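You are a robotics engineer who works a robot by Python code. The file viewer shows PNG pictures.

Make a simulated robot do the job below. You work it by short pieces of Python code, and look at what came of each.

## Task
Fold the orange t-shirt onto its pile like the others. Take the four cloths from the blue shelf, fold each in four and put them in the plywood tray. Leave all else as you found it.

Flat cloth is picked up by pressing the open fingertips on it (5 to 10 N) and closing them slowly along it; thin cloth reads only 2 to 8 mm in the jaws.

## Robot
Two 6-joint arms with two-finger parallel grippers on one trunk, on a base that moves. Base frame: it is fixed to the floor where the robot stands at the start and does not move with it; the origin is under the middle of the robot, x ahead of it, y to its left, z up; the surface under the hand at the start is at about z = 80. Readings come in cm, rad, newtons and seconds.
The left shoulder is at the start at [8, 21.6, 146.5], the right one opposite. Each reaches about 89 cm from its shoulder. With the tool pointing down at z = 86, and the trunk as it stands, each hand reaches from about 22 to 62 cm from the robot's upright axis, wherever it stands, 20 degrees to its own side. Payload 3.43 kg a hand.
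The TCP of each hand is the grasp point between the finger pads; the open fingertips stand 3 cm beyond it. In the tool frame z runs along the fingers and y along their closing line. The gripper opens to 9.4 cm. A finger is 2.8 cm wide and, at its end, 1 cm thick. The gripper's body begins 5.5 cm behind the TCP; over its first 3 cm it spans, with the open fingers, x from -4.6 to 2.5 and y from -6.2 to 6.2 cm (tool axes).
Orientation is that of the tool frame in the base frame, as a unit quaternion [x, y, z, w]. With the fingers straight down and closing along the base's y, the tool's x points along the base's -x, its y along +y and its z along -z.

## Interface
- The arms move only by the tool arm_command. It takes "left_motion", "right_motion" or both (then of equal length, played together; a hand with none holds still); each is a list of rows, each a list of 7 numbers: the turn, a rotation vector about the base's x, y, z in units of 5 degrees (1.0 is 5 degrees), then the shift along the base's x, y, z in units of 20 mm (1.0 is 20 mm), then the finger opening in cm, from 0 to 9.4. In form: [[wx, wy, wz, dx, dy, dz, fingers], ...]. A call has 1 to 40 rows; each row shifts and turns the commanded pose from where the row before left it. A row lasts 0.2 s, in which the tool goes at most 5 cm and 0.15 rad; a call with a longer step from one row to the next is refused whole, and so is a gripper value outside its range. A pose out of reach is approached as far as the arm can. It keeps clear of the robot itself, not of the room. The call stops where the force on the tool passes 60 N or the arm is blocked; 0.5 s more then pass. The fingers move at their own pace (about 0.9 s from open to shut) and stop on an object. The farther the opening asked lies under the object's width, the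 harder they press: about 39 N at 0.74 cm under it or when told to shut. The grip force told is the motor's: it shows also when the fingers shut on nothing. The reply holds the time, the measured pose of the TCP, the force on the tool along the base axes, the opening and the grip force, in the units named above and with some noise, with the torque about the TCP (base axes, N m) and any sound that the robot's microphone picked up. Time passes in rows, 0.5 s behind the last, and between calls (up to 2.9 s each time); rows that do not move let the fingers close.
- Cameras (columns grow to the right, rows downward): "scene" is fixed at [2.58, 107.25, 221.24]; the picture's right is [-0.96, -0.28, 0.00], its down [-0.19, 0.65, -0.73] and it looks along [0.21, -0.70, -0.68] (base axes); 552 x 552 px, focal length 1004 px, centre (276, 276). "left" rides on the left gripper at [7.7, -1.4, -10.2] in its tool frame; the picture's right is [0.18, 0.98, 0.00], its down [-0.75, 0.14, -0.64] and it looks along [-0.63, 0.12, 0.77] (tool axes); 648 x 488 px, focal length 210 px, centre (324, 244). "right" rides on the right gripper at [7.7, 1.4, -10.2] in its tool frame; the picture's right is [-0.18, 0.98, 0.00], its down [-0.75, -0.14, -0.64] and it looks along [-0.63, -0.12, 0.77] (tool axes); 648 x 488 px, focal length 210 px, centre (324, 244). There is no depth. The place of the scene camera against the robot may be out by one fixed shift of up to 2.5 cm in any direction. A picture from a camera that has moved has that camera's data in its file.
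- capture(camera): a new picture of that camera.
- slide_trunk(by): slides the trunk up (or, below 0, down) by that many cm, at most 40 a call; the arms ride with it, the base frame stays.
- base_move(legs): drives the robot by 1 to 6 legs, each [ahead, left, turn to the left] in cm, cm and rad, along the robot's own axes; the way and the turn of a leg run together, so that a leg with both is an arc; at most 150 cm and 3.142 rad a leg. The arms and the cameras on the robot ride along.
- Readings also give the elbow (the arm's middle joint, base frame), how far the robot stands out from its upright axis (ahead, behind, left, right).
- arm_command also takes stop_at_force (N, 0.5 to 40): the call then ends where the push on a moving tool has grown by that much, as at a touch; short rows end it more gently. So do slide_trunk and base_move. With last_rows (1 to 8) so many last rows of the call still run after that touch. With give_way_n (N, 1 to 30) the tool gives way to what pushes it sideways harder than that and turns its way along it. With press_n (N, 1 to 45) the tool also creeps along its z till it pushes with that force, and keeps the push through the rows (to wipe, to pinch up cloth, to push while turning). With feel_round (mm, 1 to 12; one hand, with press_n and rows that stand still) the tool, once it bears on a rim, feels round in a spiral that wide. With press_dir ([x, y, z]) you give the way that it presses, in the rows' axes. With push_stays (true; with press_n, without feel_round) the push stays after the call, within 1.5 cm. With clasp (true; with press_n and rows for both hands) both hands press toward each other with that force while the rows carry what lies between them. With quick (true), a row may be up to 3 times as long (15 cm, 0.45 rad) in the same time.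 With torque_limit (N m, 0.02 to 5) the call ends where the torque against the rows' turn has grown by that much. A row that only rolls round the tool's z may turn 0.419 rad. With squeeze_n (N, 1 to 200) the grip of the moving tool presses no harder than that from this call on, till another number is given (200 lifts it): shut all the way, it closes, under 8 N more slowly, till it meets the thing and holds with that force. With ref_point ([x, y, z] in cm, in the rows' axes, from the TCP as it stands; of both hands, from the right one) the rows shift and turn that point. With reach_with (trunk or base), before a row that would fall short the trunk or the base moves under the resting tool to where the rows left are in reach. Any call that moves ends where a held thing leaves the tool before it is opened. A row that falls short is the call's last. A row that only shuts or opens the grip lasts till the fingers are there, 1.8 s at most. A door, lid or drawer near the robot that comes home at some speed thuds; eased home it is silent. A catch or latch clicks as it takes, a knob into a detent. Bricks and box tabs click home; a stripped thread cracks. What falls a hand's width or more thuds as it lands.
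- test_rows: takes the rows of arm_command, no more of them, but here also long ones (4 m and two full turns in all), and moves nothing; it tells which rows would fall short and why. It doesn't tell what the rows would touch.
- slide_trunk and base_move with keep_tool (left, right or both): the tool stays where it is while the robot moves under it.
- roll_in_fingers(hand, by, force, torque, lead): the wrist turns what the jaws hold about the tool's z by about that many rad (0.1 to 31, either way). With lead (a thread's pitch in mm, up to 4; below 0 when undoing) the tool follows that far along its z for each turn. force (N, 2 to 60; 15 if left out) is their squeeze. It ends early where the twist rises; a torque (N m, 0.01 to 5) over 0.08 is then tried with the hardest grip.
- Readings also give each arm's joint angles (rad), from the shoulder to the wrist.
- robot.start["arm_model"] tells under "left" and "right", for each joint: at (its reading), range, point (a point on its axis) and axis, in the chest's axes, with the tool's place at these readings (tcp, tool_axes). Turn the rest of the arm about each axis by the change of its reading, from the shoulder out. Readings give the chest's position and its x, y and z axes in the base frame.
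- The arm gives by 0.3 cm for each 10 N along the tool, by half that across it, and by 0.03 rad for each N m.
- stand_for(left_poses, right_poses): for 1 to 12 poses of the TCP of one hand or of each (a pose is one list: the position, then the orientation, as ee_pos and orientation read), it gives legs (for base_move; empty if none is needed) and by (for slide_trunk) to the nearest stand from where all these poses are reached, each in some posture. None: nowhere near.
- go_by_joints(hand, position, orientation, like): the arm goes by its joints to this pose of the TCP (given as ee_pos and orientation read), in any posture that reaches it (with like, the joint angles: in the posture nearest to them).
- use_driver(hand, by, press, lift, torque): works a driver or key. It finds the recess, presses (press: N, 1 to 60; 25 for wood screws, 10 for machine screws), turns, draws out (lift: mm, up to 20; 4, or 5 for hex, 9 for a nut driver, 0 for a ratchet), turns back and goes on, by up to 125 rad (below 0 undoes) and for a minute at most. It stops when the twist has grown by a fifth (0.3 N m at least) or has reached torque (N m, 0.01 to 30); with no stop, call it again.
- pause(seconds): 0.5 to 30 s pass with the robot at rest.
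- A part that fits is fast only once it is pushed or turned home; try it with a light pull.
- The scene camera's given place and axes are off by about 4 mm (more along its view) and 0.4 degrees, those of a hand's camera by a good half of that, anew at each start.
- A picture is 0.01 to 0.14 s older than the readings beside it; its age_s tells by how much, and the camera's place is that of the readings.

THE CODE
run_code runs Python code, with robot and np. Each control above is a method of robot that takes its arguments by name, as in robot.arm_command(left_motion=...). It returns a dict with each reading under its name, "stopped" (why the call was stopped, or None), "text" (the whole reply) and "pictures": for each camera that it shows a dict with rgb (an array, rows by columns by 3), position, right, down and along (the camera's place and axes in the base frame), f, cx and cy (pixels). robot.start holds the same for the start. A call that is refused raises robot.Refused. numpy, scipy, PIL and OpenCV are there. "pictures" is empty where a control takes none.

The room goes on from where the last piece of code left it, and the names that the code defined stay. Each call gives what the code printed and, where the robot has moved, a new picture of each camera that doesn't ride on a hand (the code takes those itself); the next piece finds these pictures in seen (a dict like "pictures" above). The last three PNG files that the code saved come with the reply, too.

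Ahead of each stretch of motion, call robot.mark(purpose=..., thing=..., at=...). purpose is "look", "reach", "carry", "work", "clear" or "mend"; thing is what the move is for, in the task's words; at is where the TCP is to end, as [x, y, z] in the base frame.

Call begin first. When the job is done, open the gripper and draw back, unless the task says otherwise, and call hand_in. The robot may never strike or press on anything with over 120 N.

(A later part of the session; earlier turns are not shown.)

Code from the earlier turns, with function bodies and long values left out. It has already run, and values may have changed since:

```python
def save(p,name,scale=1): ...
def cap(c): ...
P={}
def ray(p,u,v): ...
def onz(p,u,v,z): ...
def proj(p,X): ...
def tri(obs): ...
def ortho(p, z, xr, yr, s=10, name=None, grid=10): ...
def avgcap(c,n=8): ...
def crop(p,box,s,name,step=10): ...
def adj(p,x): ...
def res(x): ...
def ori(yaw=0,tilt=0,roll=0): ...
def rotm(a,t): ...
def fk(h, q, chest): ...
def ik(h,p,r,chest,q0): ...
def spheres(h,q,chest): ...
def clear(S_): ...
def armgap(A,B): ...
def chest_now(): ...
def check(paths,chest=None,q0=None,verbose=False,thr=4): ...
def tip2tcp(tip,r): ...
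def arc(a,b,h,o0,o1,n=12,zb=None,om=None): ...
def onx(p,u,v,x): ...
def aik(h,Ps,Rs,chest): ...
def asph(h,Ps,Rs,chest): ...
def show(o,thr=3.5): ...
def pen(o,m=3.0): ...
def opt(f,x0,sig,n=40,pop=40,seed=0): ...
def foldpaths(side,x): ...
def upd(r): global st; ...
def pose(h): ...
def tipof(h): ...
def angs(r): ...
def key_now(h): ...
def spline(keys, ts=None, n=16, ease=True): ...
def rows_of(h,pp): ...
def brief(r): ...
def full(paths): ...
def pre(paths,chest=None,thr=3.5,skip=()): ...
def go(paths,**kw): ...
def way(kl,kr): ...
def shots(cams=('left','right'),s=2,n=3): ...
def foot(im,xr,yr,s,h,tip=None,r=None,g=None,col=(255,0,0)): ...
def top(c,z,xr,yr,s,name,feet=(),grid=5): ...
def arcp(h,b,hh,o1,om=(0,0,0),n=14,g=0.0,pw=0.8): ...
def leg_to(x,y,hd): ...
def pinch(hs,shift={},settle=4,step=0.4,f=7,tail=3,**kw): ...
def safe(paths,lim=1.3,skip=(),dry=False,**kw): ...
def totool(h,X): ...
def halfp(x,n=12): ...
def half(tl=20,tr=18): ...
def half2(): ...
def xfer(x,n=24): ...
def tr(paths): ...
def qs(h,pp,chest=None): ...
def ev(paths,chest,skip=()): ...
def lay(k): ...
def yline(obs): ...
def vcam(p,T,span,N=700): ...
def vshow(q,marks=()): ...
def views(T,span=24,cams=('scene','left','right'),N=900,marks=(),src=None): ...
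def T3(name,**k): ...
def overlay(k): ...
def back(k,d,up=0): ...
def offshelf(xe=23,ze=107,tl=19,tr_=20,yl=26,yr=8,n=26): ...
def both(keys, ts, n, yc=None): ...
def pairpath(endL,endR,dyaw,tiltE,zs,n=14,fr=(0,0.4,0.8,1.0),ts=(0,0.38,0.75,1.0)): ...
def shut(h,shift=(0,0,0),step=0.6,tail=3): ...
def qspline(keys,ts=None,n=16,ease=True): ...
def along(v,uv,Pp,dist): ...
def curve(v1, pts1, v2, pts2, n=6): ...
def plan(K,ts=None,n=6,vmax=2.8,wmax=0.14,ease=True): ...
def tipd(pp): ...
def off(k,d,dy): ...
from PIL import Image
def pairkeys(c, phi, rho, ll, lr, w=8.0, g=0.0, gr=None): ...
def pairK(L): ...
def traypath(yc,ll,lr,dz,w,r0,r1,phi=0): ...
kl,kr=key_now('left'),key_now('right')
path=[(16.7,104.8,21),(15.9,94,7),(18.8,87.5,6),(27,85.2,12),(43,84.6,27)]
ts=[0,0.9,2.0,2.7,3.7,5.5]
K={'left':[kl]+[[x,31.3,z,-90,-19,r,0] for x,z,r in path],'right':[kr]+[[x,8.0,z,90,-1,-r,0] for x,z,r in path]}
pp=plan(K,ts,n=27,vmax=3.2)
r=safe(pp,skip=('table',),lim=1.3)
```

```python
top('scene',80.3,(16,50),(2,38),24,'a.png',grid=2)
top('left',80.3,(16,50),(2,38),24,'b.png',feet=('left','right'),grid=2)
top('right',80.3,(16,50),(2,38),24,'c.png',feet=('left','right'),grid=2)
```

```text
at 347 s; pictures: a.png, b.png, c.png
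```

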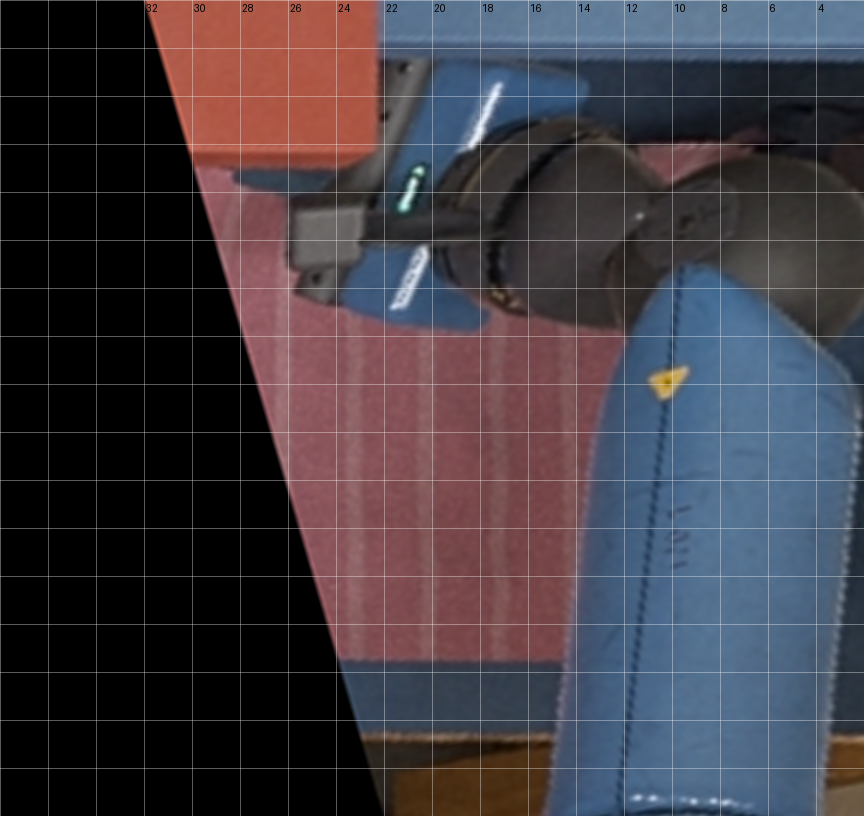

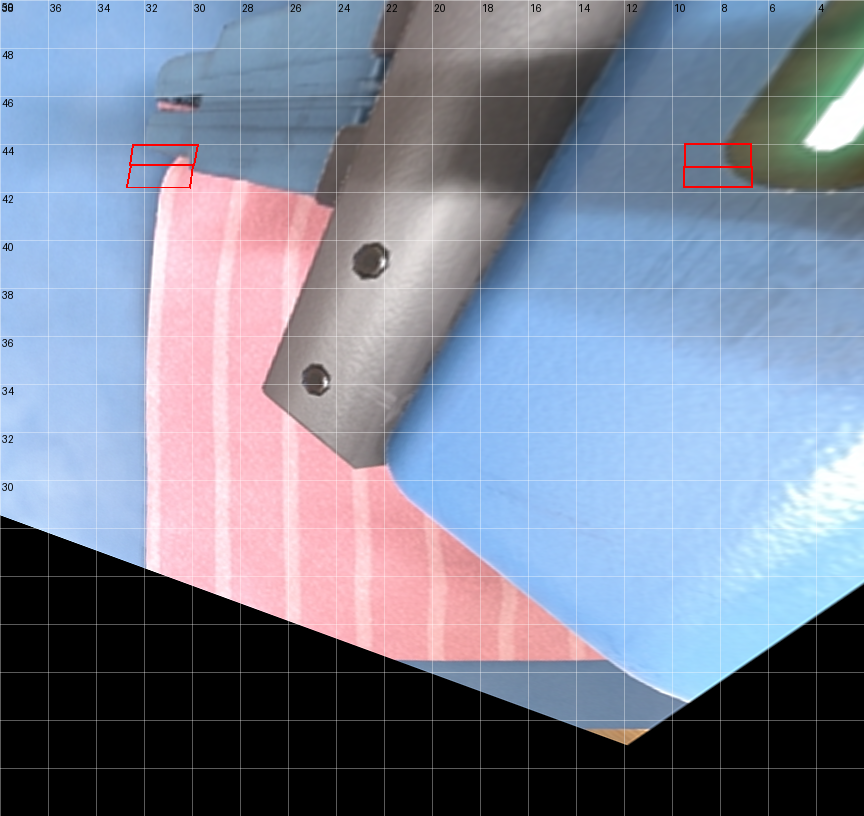

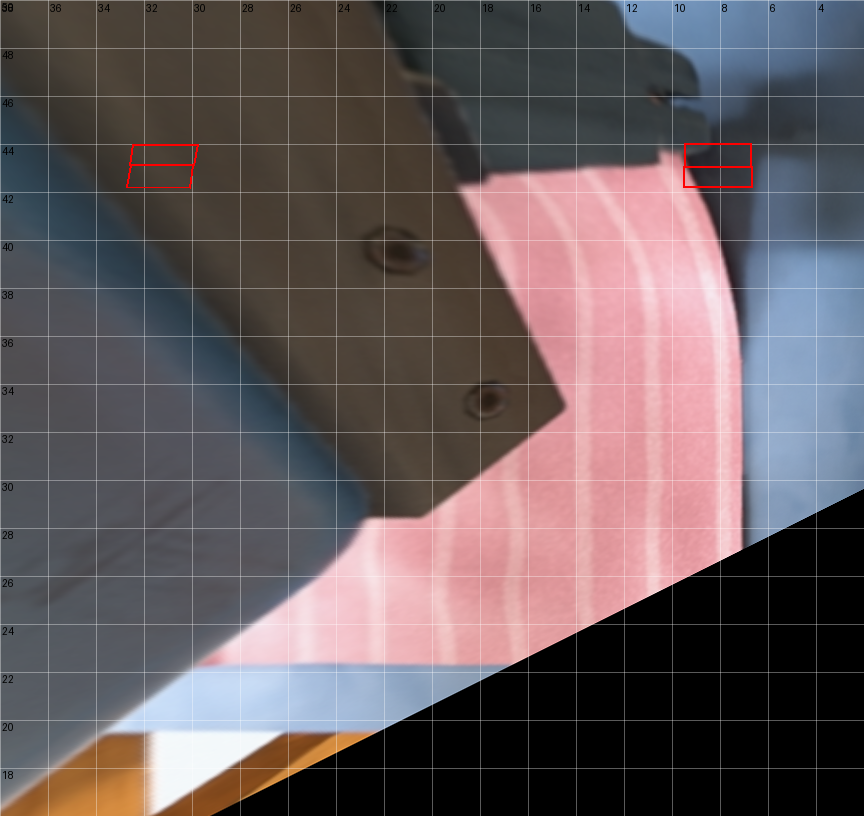

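```python
kl,kr=key_now('left'),key_now('right')
K={'left':[kl,[34.5,31.2,86.6,-90,-19,27,0],[28.2,31.15,84.7,-90,-19,31,0],[25.5,31.1,82.0,-90,-19,33,0]],
   'right':[kr,[34.5,8.0,86.6,90,-1,-27,0],[28.2,8.0,84.6,90,-1,-31,0],[25.5,8.05,81.6,90,-1,-33,0]]}
pp=plan(K,[0,1,1.8,2.4],n=12,vmax=2.6)
robot.mark(purpose='work',thing='pink cloth',at=[float(v) for v in pp['left'][-1][0]])
r=safe(pp,skip=('table',),lim=1.3)
if r:
    shots(['scene','left','right'])
    top('scene',80.6,(16,42),(2,38),24,'a.png',grid=2)
    top('left',80.6,(16,42),(2,38),24,'b.png',feet=('left','right'),grid=2)
    top('right',80.6,(16,42),(2,38),24,'c.png',feet=('left','right'),grid=2)
```

```text
{'r:shelf': (3.4, 0, 'ball')}
   left rows 12 max step 2.38 0.027
   right rows 12 max step 2.38 0.026
t 349.6 stopped: None chest [-12.01  12.03 150.11  -0.  ]
  left tip [25.44 31.11 81.94] ang [-90.1 -18.9  33.1] F [-0.6, -2.8, 1.4] gap 0.21 grip 24.9
  right tip [25.5   7.98 81.64] ang [ 90.1  -1.2 -33.2] F [0.9, 2.4, -1.4] gap 0.18 grip 26.4
  >> left joints allow a turn about the tool's z of: [2.094, -3.84]
  >> right joints allow a turn about the tool's z of: [3.491, -2.443]
at 350 s; pictures: scene, a.png, b.png, c.png
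```

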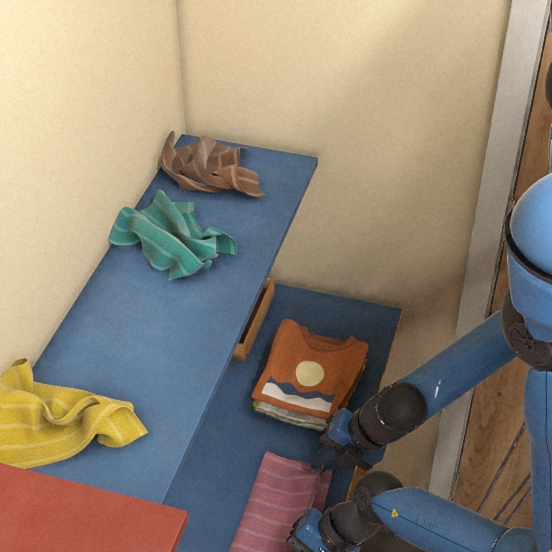

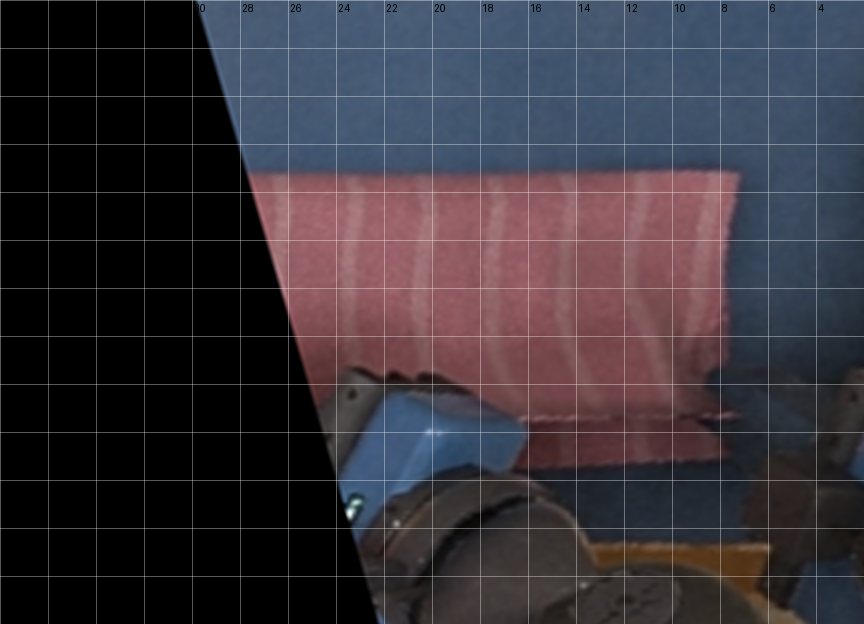

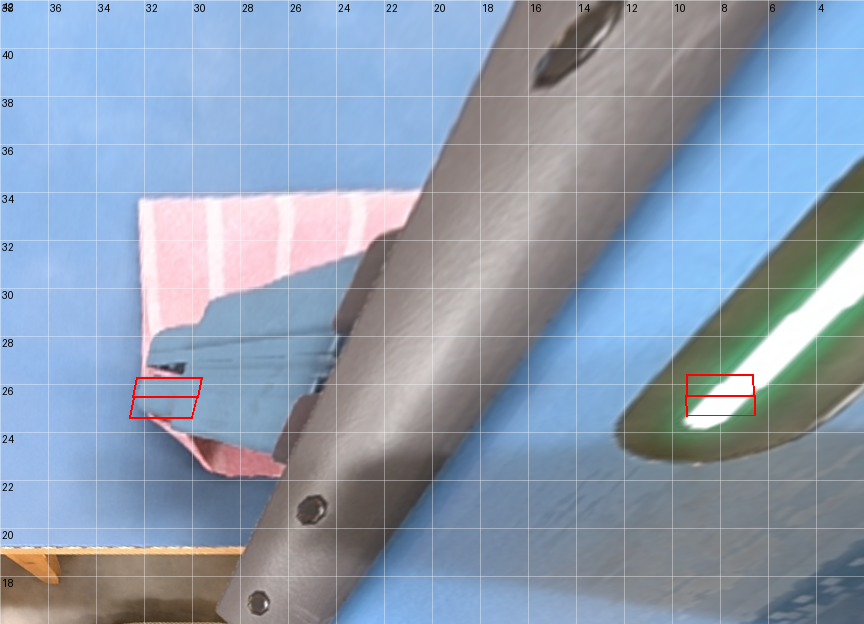

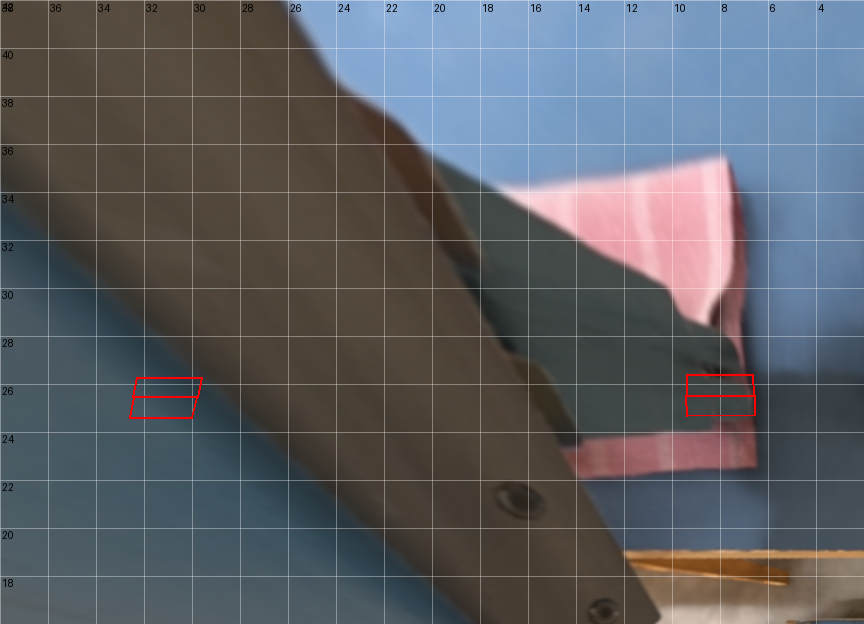

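```python
views((24,30.5,80.8),span=12,cams=('scene','left'))
views((24,9,81),span=14,cams=('scene',))
Image.fromarray(P['left']['rgb']).resize((1296,976),Image.LANCZOS).save('c.png')
```

```text
at 350 s; pictures: b.png, a.png, c.png
```

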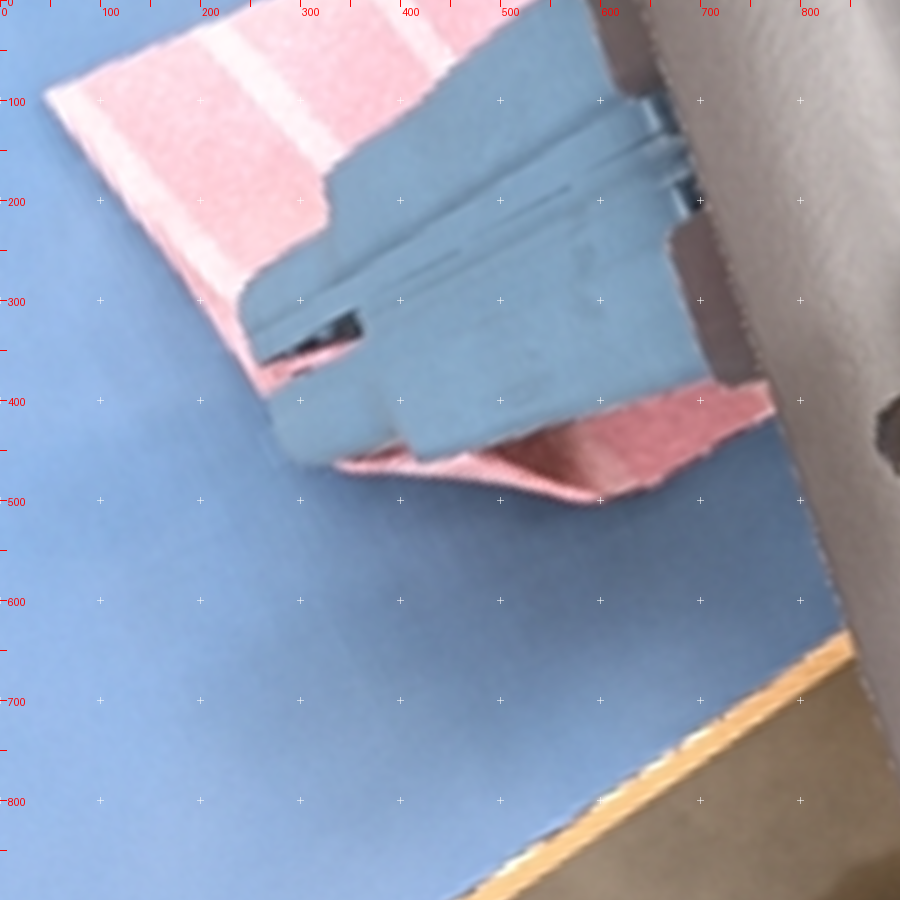

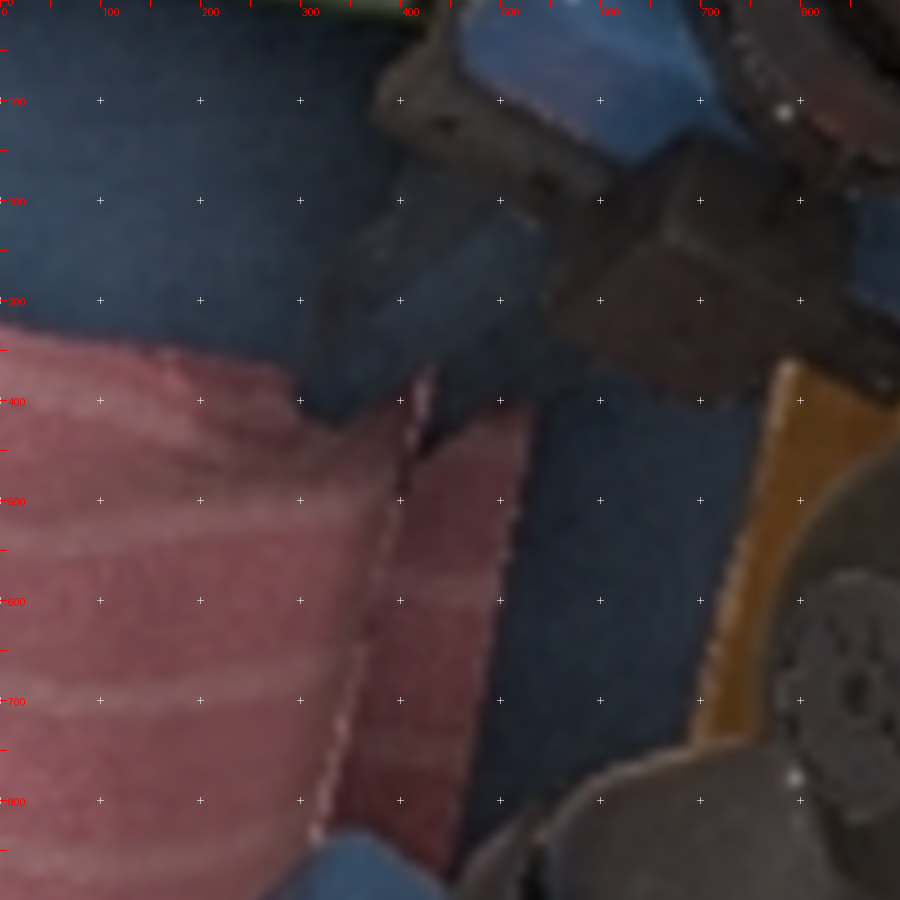

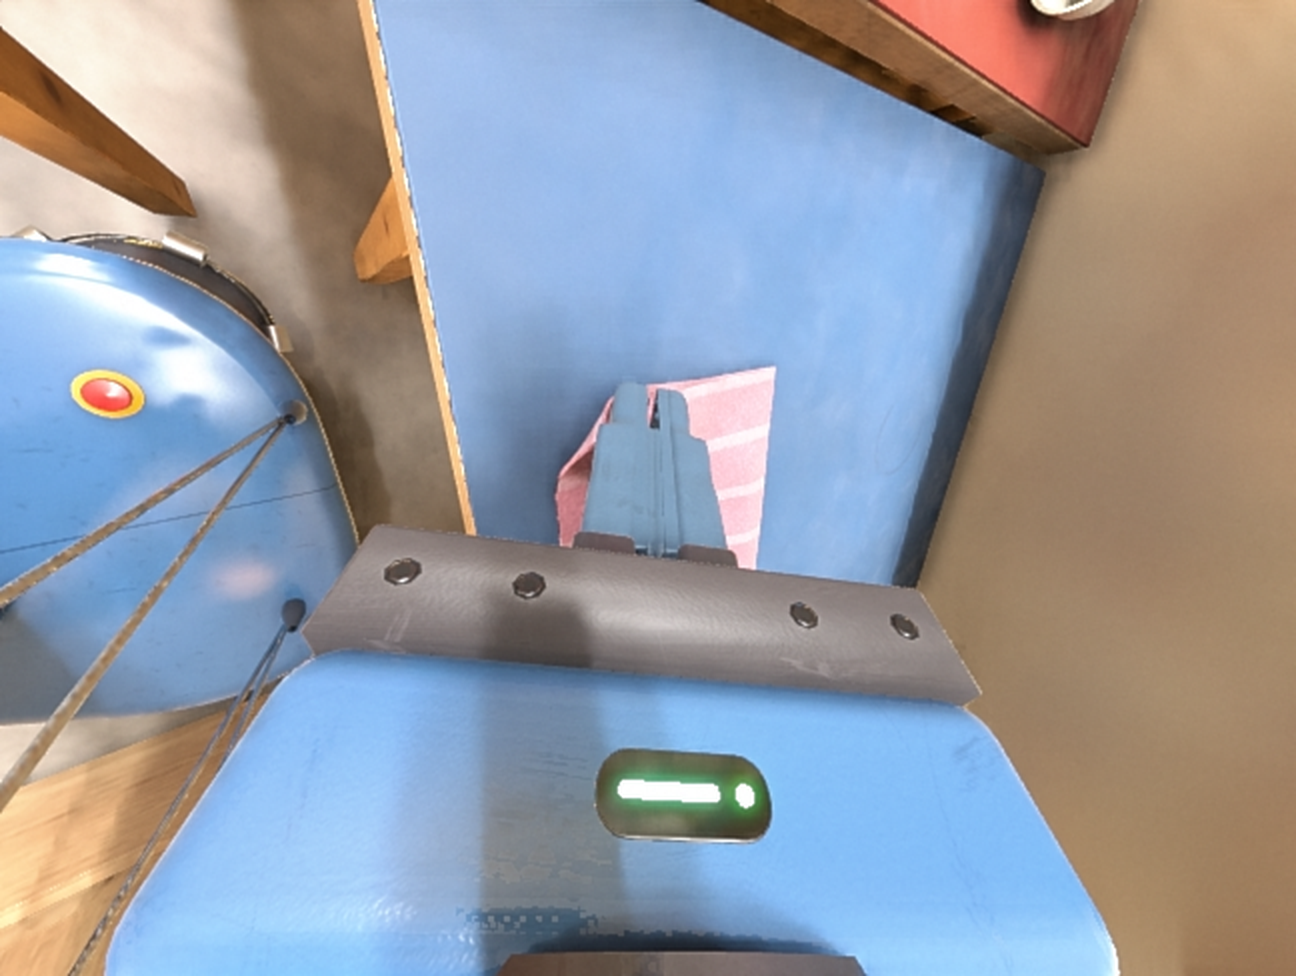

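```python
kl,kr=key_now('left'),key_now('right')
H=pairkeys((28.6,19.6,85.5),90,0,30,9,7.5,7.6)
print(H)
K={'left':[kl,[25.4,31.3,82.65,-90,-19,33,3.4],[23.9,31.6,83.1,-90,-19,33,3.6],[22.3,31,87,-84,-14,30,4],[22.5,25,89,-40,12,16,6],H['left']],
   'right':[kr,[25.5,8.0,82.0,90,-1,-33,1.8],[24.4,8.0,83.6,90,-1,-33,1.9],[23.5,8.3,87.5,96,-1,-28,2.5],[29,12.5,89.5,140,-4,-14,5.5],H['right']]}
ts=[0,1.0,1.7,2.5,3.8,5.2]
pp=plan(K,ts,n=20,vmax=2.8,wmax=0.14)
safe(pp,dry=True,skip=('table',))
```

```text
{'left': [np.float64(24.85), np.float64(19.6), np.float64(85.5), np.float64(1.9010715435263097e-15), np.float64(29.999999999999993), np.float64(-7.094895589263579e-15), 7.6], 'right': [np.float64(32.35), np.float64(19.6), np.float64(85.5), np.float64(180.0), np.float64(-9.0), np.float64(0.0), 7.6]}
{'arms': (2.0, 39, 'body/body'), 'r:in:joint': (2.9, 15, 'j1')}
   left rows 40 max step 1.16 0.145
   right rows 40 max step 1.25 0.124
ok (dry)
at 350 s; pictures: scene
```

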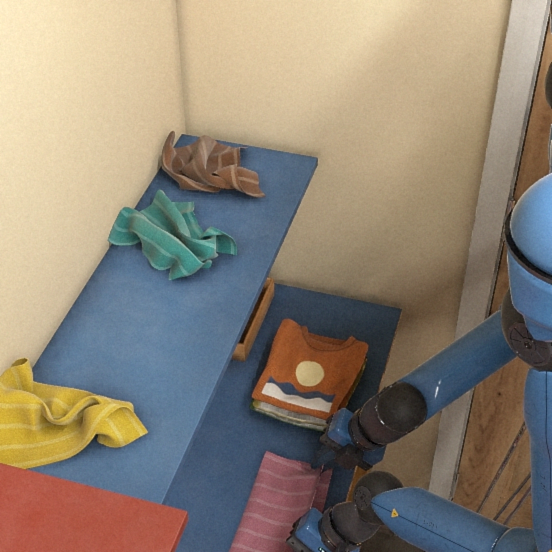

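```python
K1={h:k[:4] for h,k in K.items()}
pp=plan(K1,[0,1.0,1.7,2.7],n=11,vmax=2.8,wmax=0.14)
robot.mark(purpose='clear',thing='pink cloth',at=[float(v) for v in pp['left'][-1][0]])
r=safe(pp,skip=('table',))
if r:
    shots(['scene','left','right'])
    top('scene',80.8,(16,42),(2,38),24,'a.png',grid=2)
    top('left',80.8,(16,42),(2,38),24,'b.png',grid=2)
    top('right',80.8,(16,42),(2,38),24,'c.png',grid=2)
```

```text
{'r:in:joint': (2.9, 7, 'j1')}
   left rows 11 max step 1.17 0.045
   right rows 11 max step 1.05 0.039
t 352.3 stopped: None chest [-12.03  12.03 150.11  -0.  ]
  left tip [22.23 31.02 86.99] ang [-83.7 -13.9  29.9] F [-0.5, 1.8, -1.4] gap 3.96 grip 0.1
  right tip [23.44  8.25 87.53] ang [ 96.   -0.8 -28. ] F [1.5, -0.1, -2.1] gap 2.49 grip 0.1
  >> left joints allow a turn about the tool's z of: [2.094, -3.84]
  >> right joints allow a turn about the tool's z of: [3.665, -2.094]
at 352 s; pictures: scene, a.png, b.png, c.png
```

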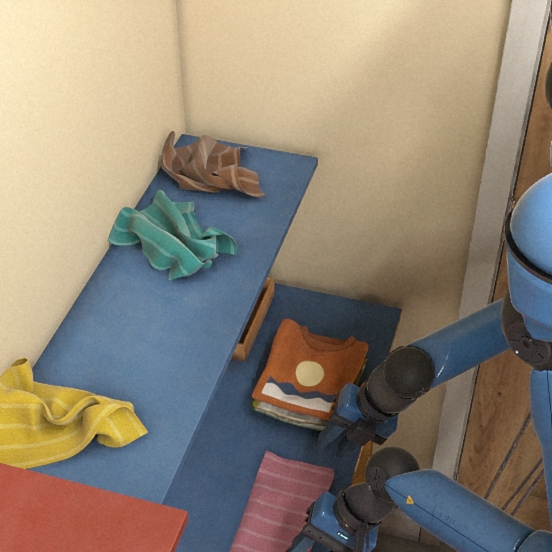

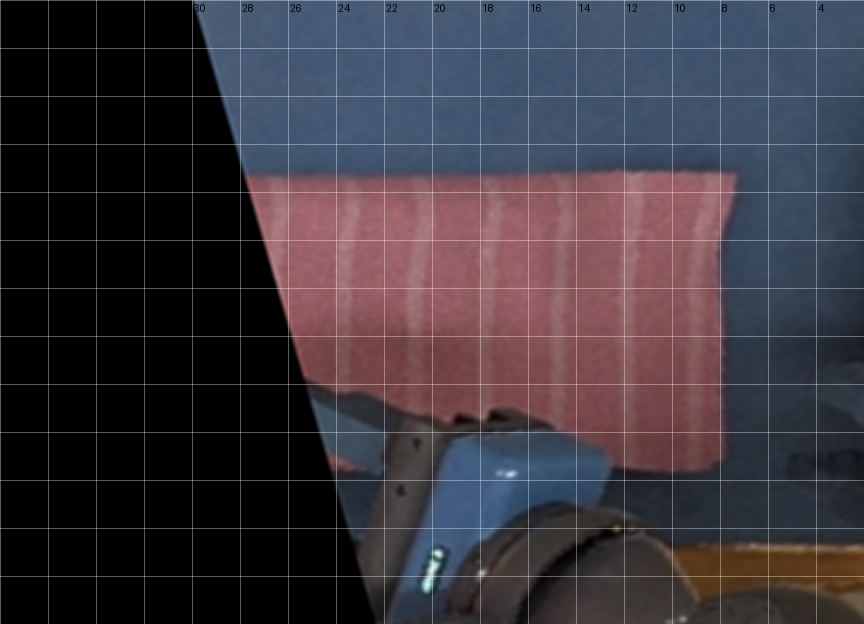

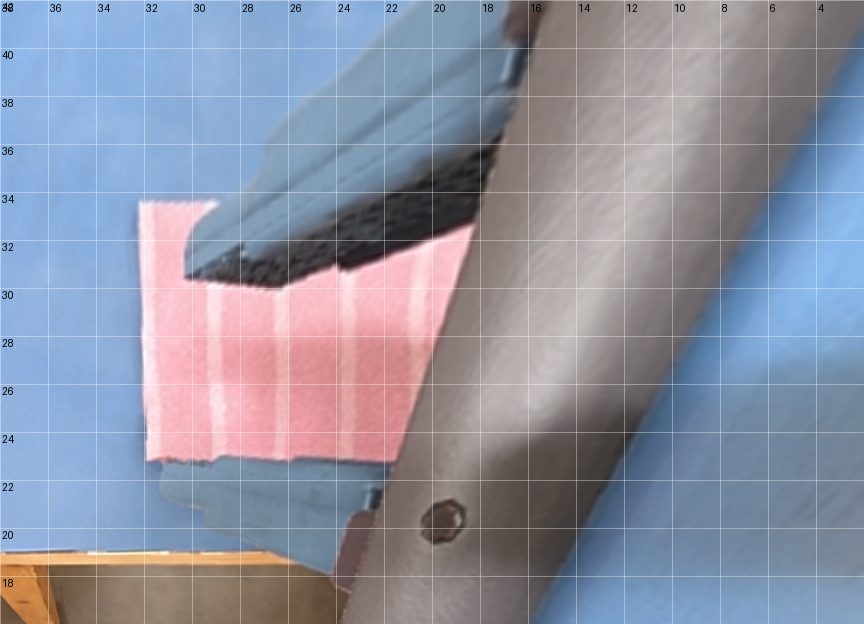

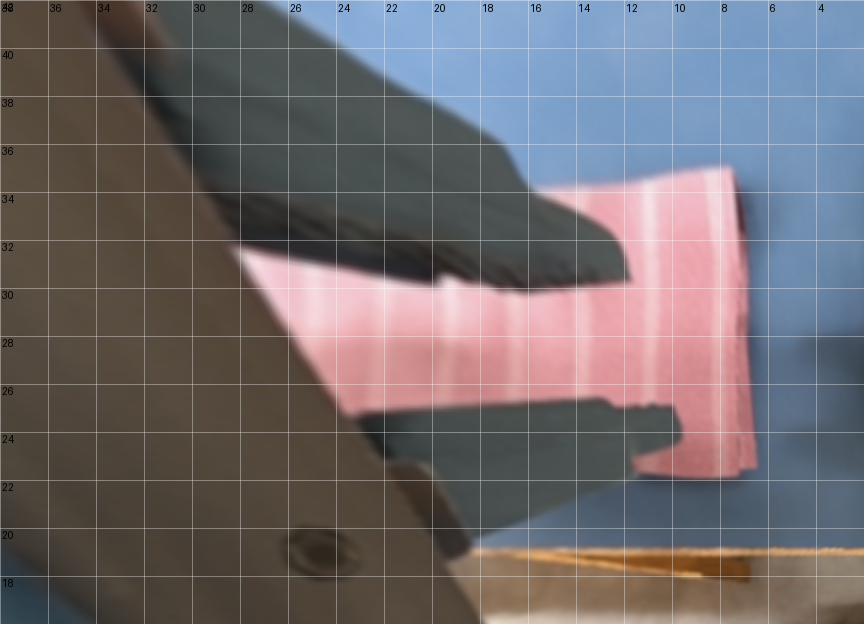

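```python
kl,kr=key_now('left'),key_now('right')
H=pairkeys((28.3,19.45,84.5),90,0,30,9,7.5,7.6)
K={'left':[kl,[22.5,25.5,88,-42,9,16,6],H['left']],'right':[kr,[29.5,12.8,88.3,138,-4,-14,5.5],H['right']]}
pp=plan(K,[0,1,2],n=14,vmax=2.8,wmax=0.145)
robot.mark(purpose='reach',thing='pink cloth',at=[float(v) for v in pp['left'][-1][0]])
r=safe(pp,skip=('table',))
if r:
    shots(['scene','left','right'])
    top('scene',80.8,(16,42),(2,38),24,'a.png',feet=('left','right'),grid=2)
    top('left',80.8,(16,42),(2,38),24,'b.png',feet=('left','right'),grid=2)
    top('right',80.8,(16,42),(2,38),24,'c.png',feet=('left','right'),grid=2)
```

```text
{'arms': (2.0, 14, 'body/body')}
   left rows 15 max step 1.09 0.136
   right rows 15 max step 1.33 0.124
t 355.6 stopped: None chest [-12.01  12.08 150.11  -0.  ]
  left tip [24.59 19.5  84.53] ang [-0.4 29.8  0.1] F [-0.9, 1.6, 1.8] gap 7.47 grip 0.0
  right tip [32.09 19.51 84.52] ang [179.8  -8.9  -0.2] F [0.7, -2.4, -1.3] gap 7.5 grip 0.0
  >> left joints allow a turn about the tool's z of: [2.967, -2.094]
  >> right joints allow a turn about the tool's z of: [5.411, -0.524]
at 356 s; pictures: scene, a.png, b.png, c.png
```

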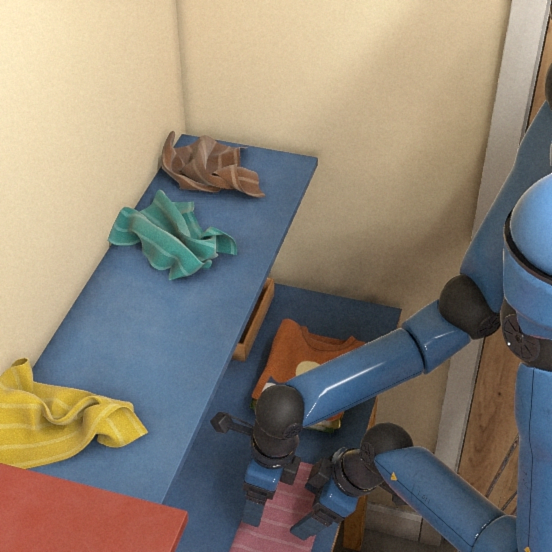

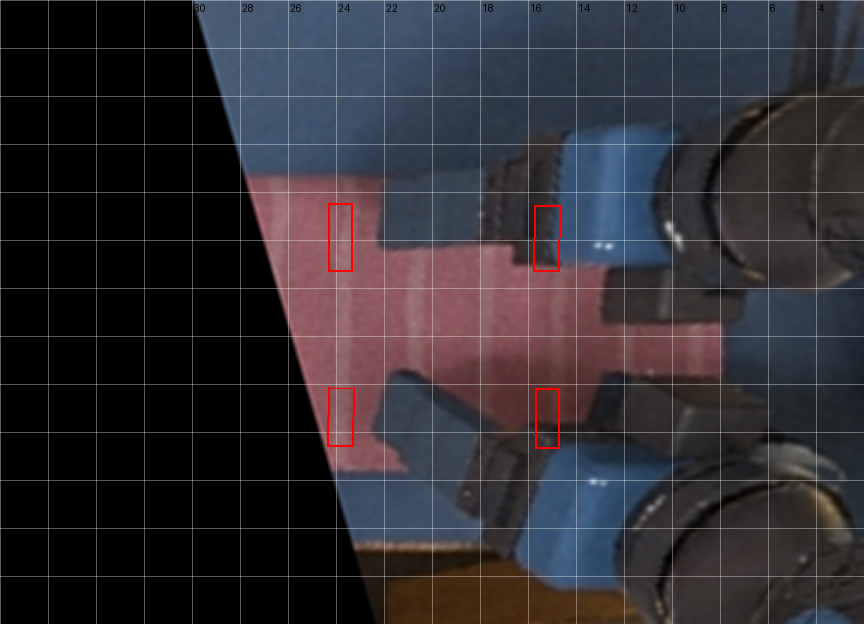

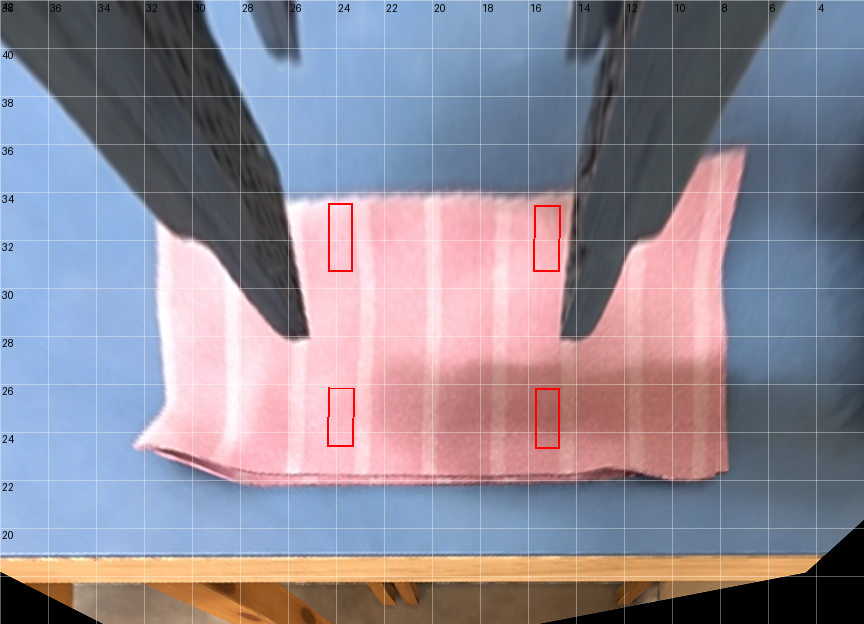

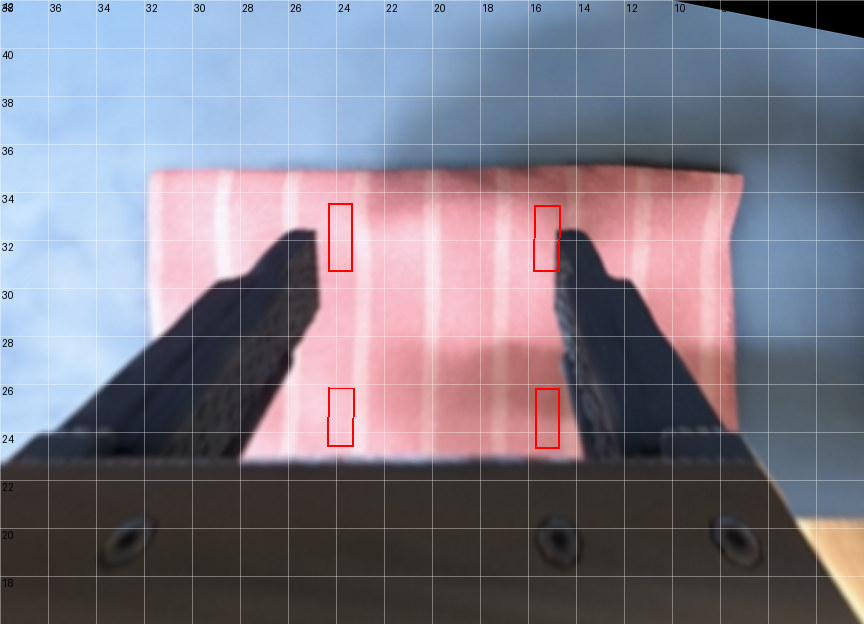

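```python
kl,kr=key_now('left'),key_now('right')
H=pairkeys((28.6,19.6,81.0),90,0,30,9,7.5,7.6); H['left'][2]=81.25; H['right'][2]=80.8
pp=plan({'left':[kl,H['left']],'right':[kr,H['right']]},None,n=4)
robot.mark(purpose='reach',thing='pink cloth',at=[float(v) for v in pp['left'][-1][0]])
r=safe(pp,skip=('table',))
if r:
    r=pinch(['left','right'],settle=4,step=0.45,f=8,press_dir=[0,0,-1])
    shots(['scene','left','right'])
    views((28.5,19.6,82),span=26)
```

```text
{'arms': (1.9, 4, 'body/body')}
   left rows 4 max step 1.01 0.002
   right rows 4 max step 1.14 0.002
t 356.7 stopped: None chest [-12.02  12.06 150.11  -0.  ]
  left tip [24.88 19.59 81.21] ang [ 0.1 29.8  0.2] F [-0.5, 0.4, 2.1] gap 7.47 grip 0.0
  right tip [32.34 19.53 80.71] ang [-1.799e+02 -9.300e+00  1.000e-01] F [1.1, -1.2, -1.6] gap 7.5 grip 0.0
  >> left joints allow a turn about the tool's z of: [2.793, -2.094]
  >> right joints allow a turn about the tool's z of: [5.236, -0.524]
t 361.6 stopped: None chest [-12.25  12.05 150.12  -0.  ]
  left tip [24.87 19.59 80.92] ang [ 0.2 30.4  0.1] F [0.6, 2.9, 8.0] gap 0.39 grip 38.0
  right tip [32.35 19.71 80.48] ang [-179.9   -9.6   -0.3] F [-2.4, -1.4, 8.8] gap 0.66 grip 29.7
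  >> left joints allow a turn about the tool's z of: [2.793, -2.094]
  >> right joints allow a turn about the tool's z of: [5.236, -0.524]
at 362 s; pictures: scene, a.png, b.png, c.png
```

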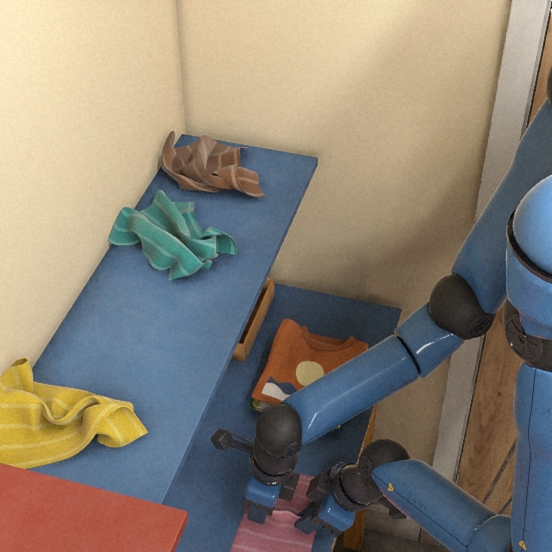

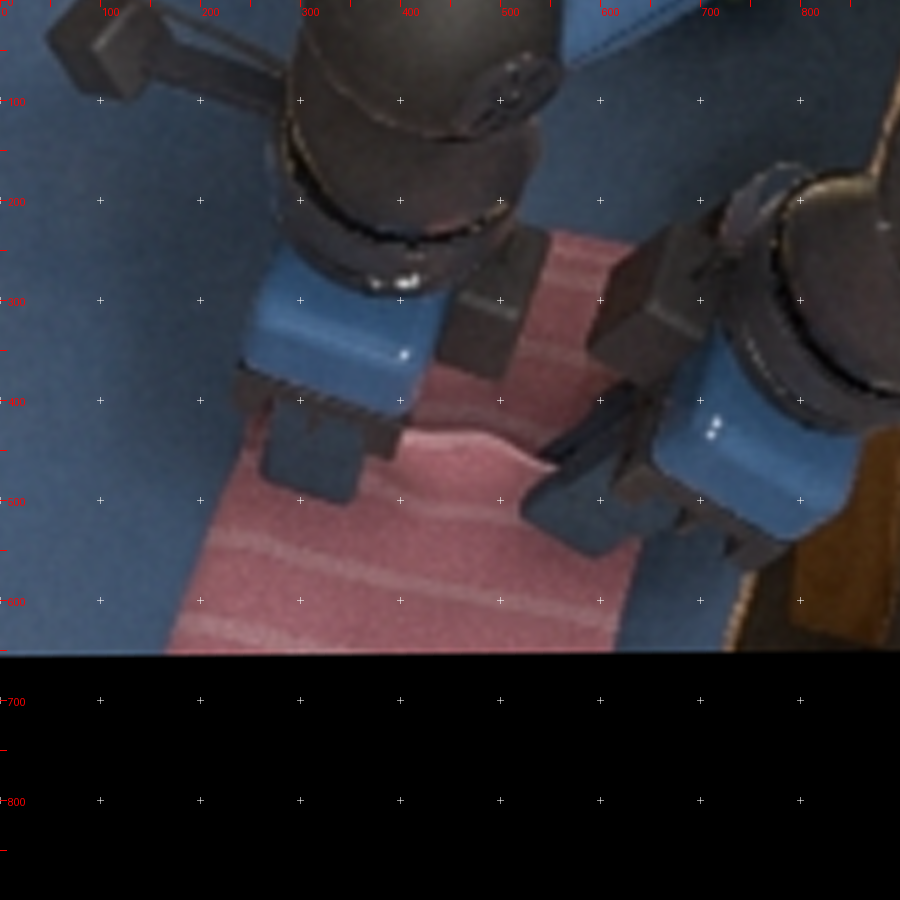

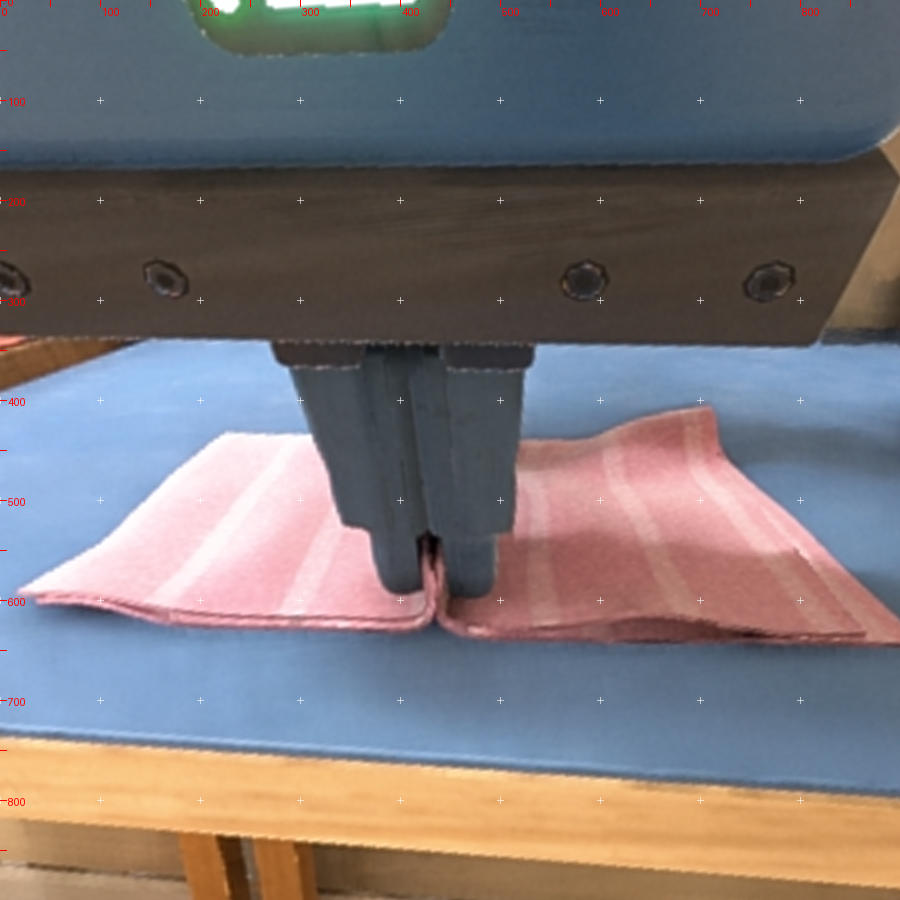

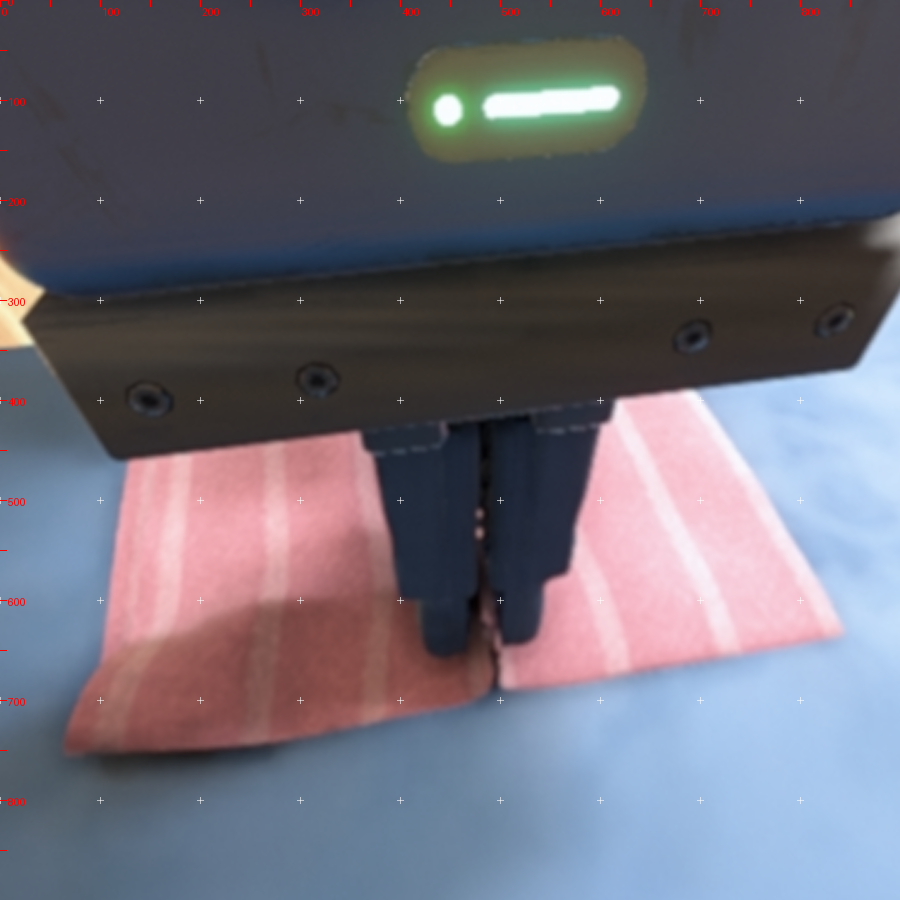

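```python
views((22.6,19.6,81.8),span=7,cams=('left',))
import shutil; shutil.copy('a.png','b.png')
views((34,19.6,81.8),span=8,cams=('right',)); shutil.copy('a.png','c.png')
top('left',80.4,(16,42),(2,38),24,'a.png',feet=('left','right'),grid=2)
```

```text
at 362 s; pictures: b.png, c.png, a.png
```

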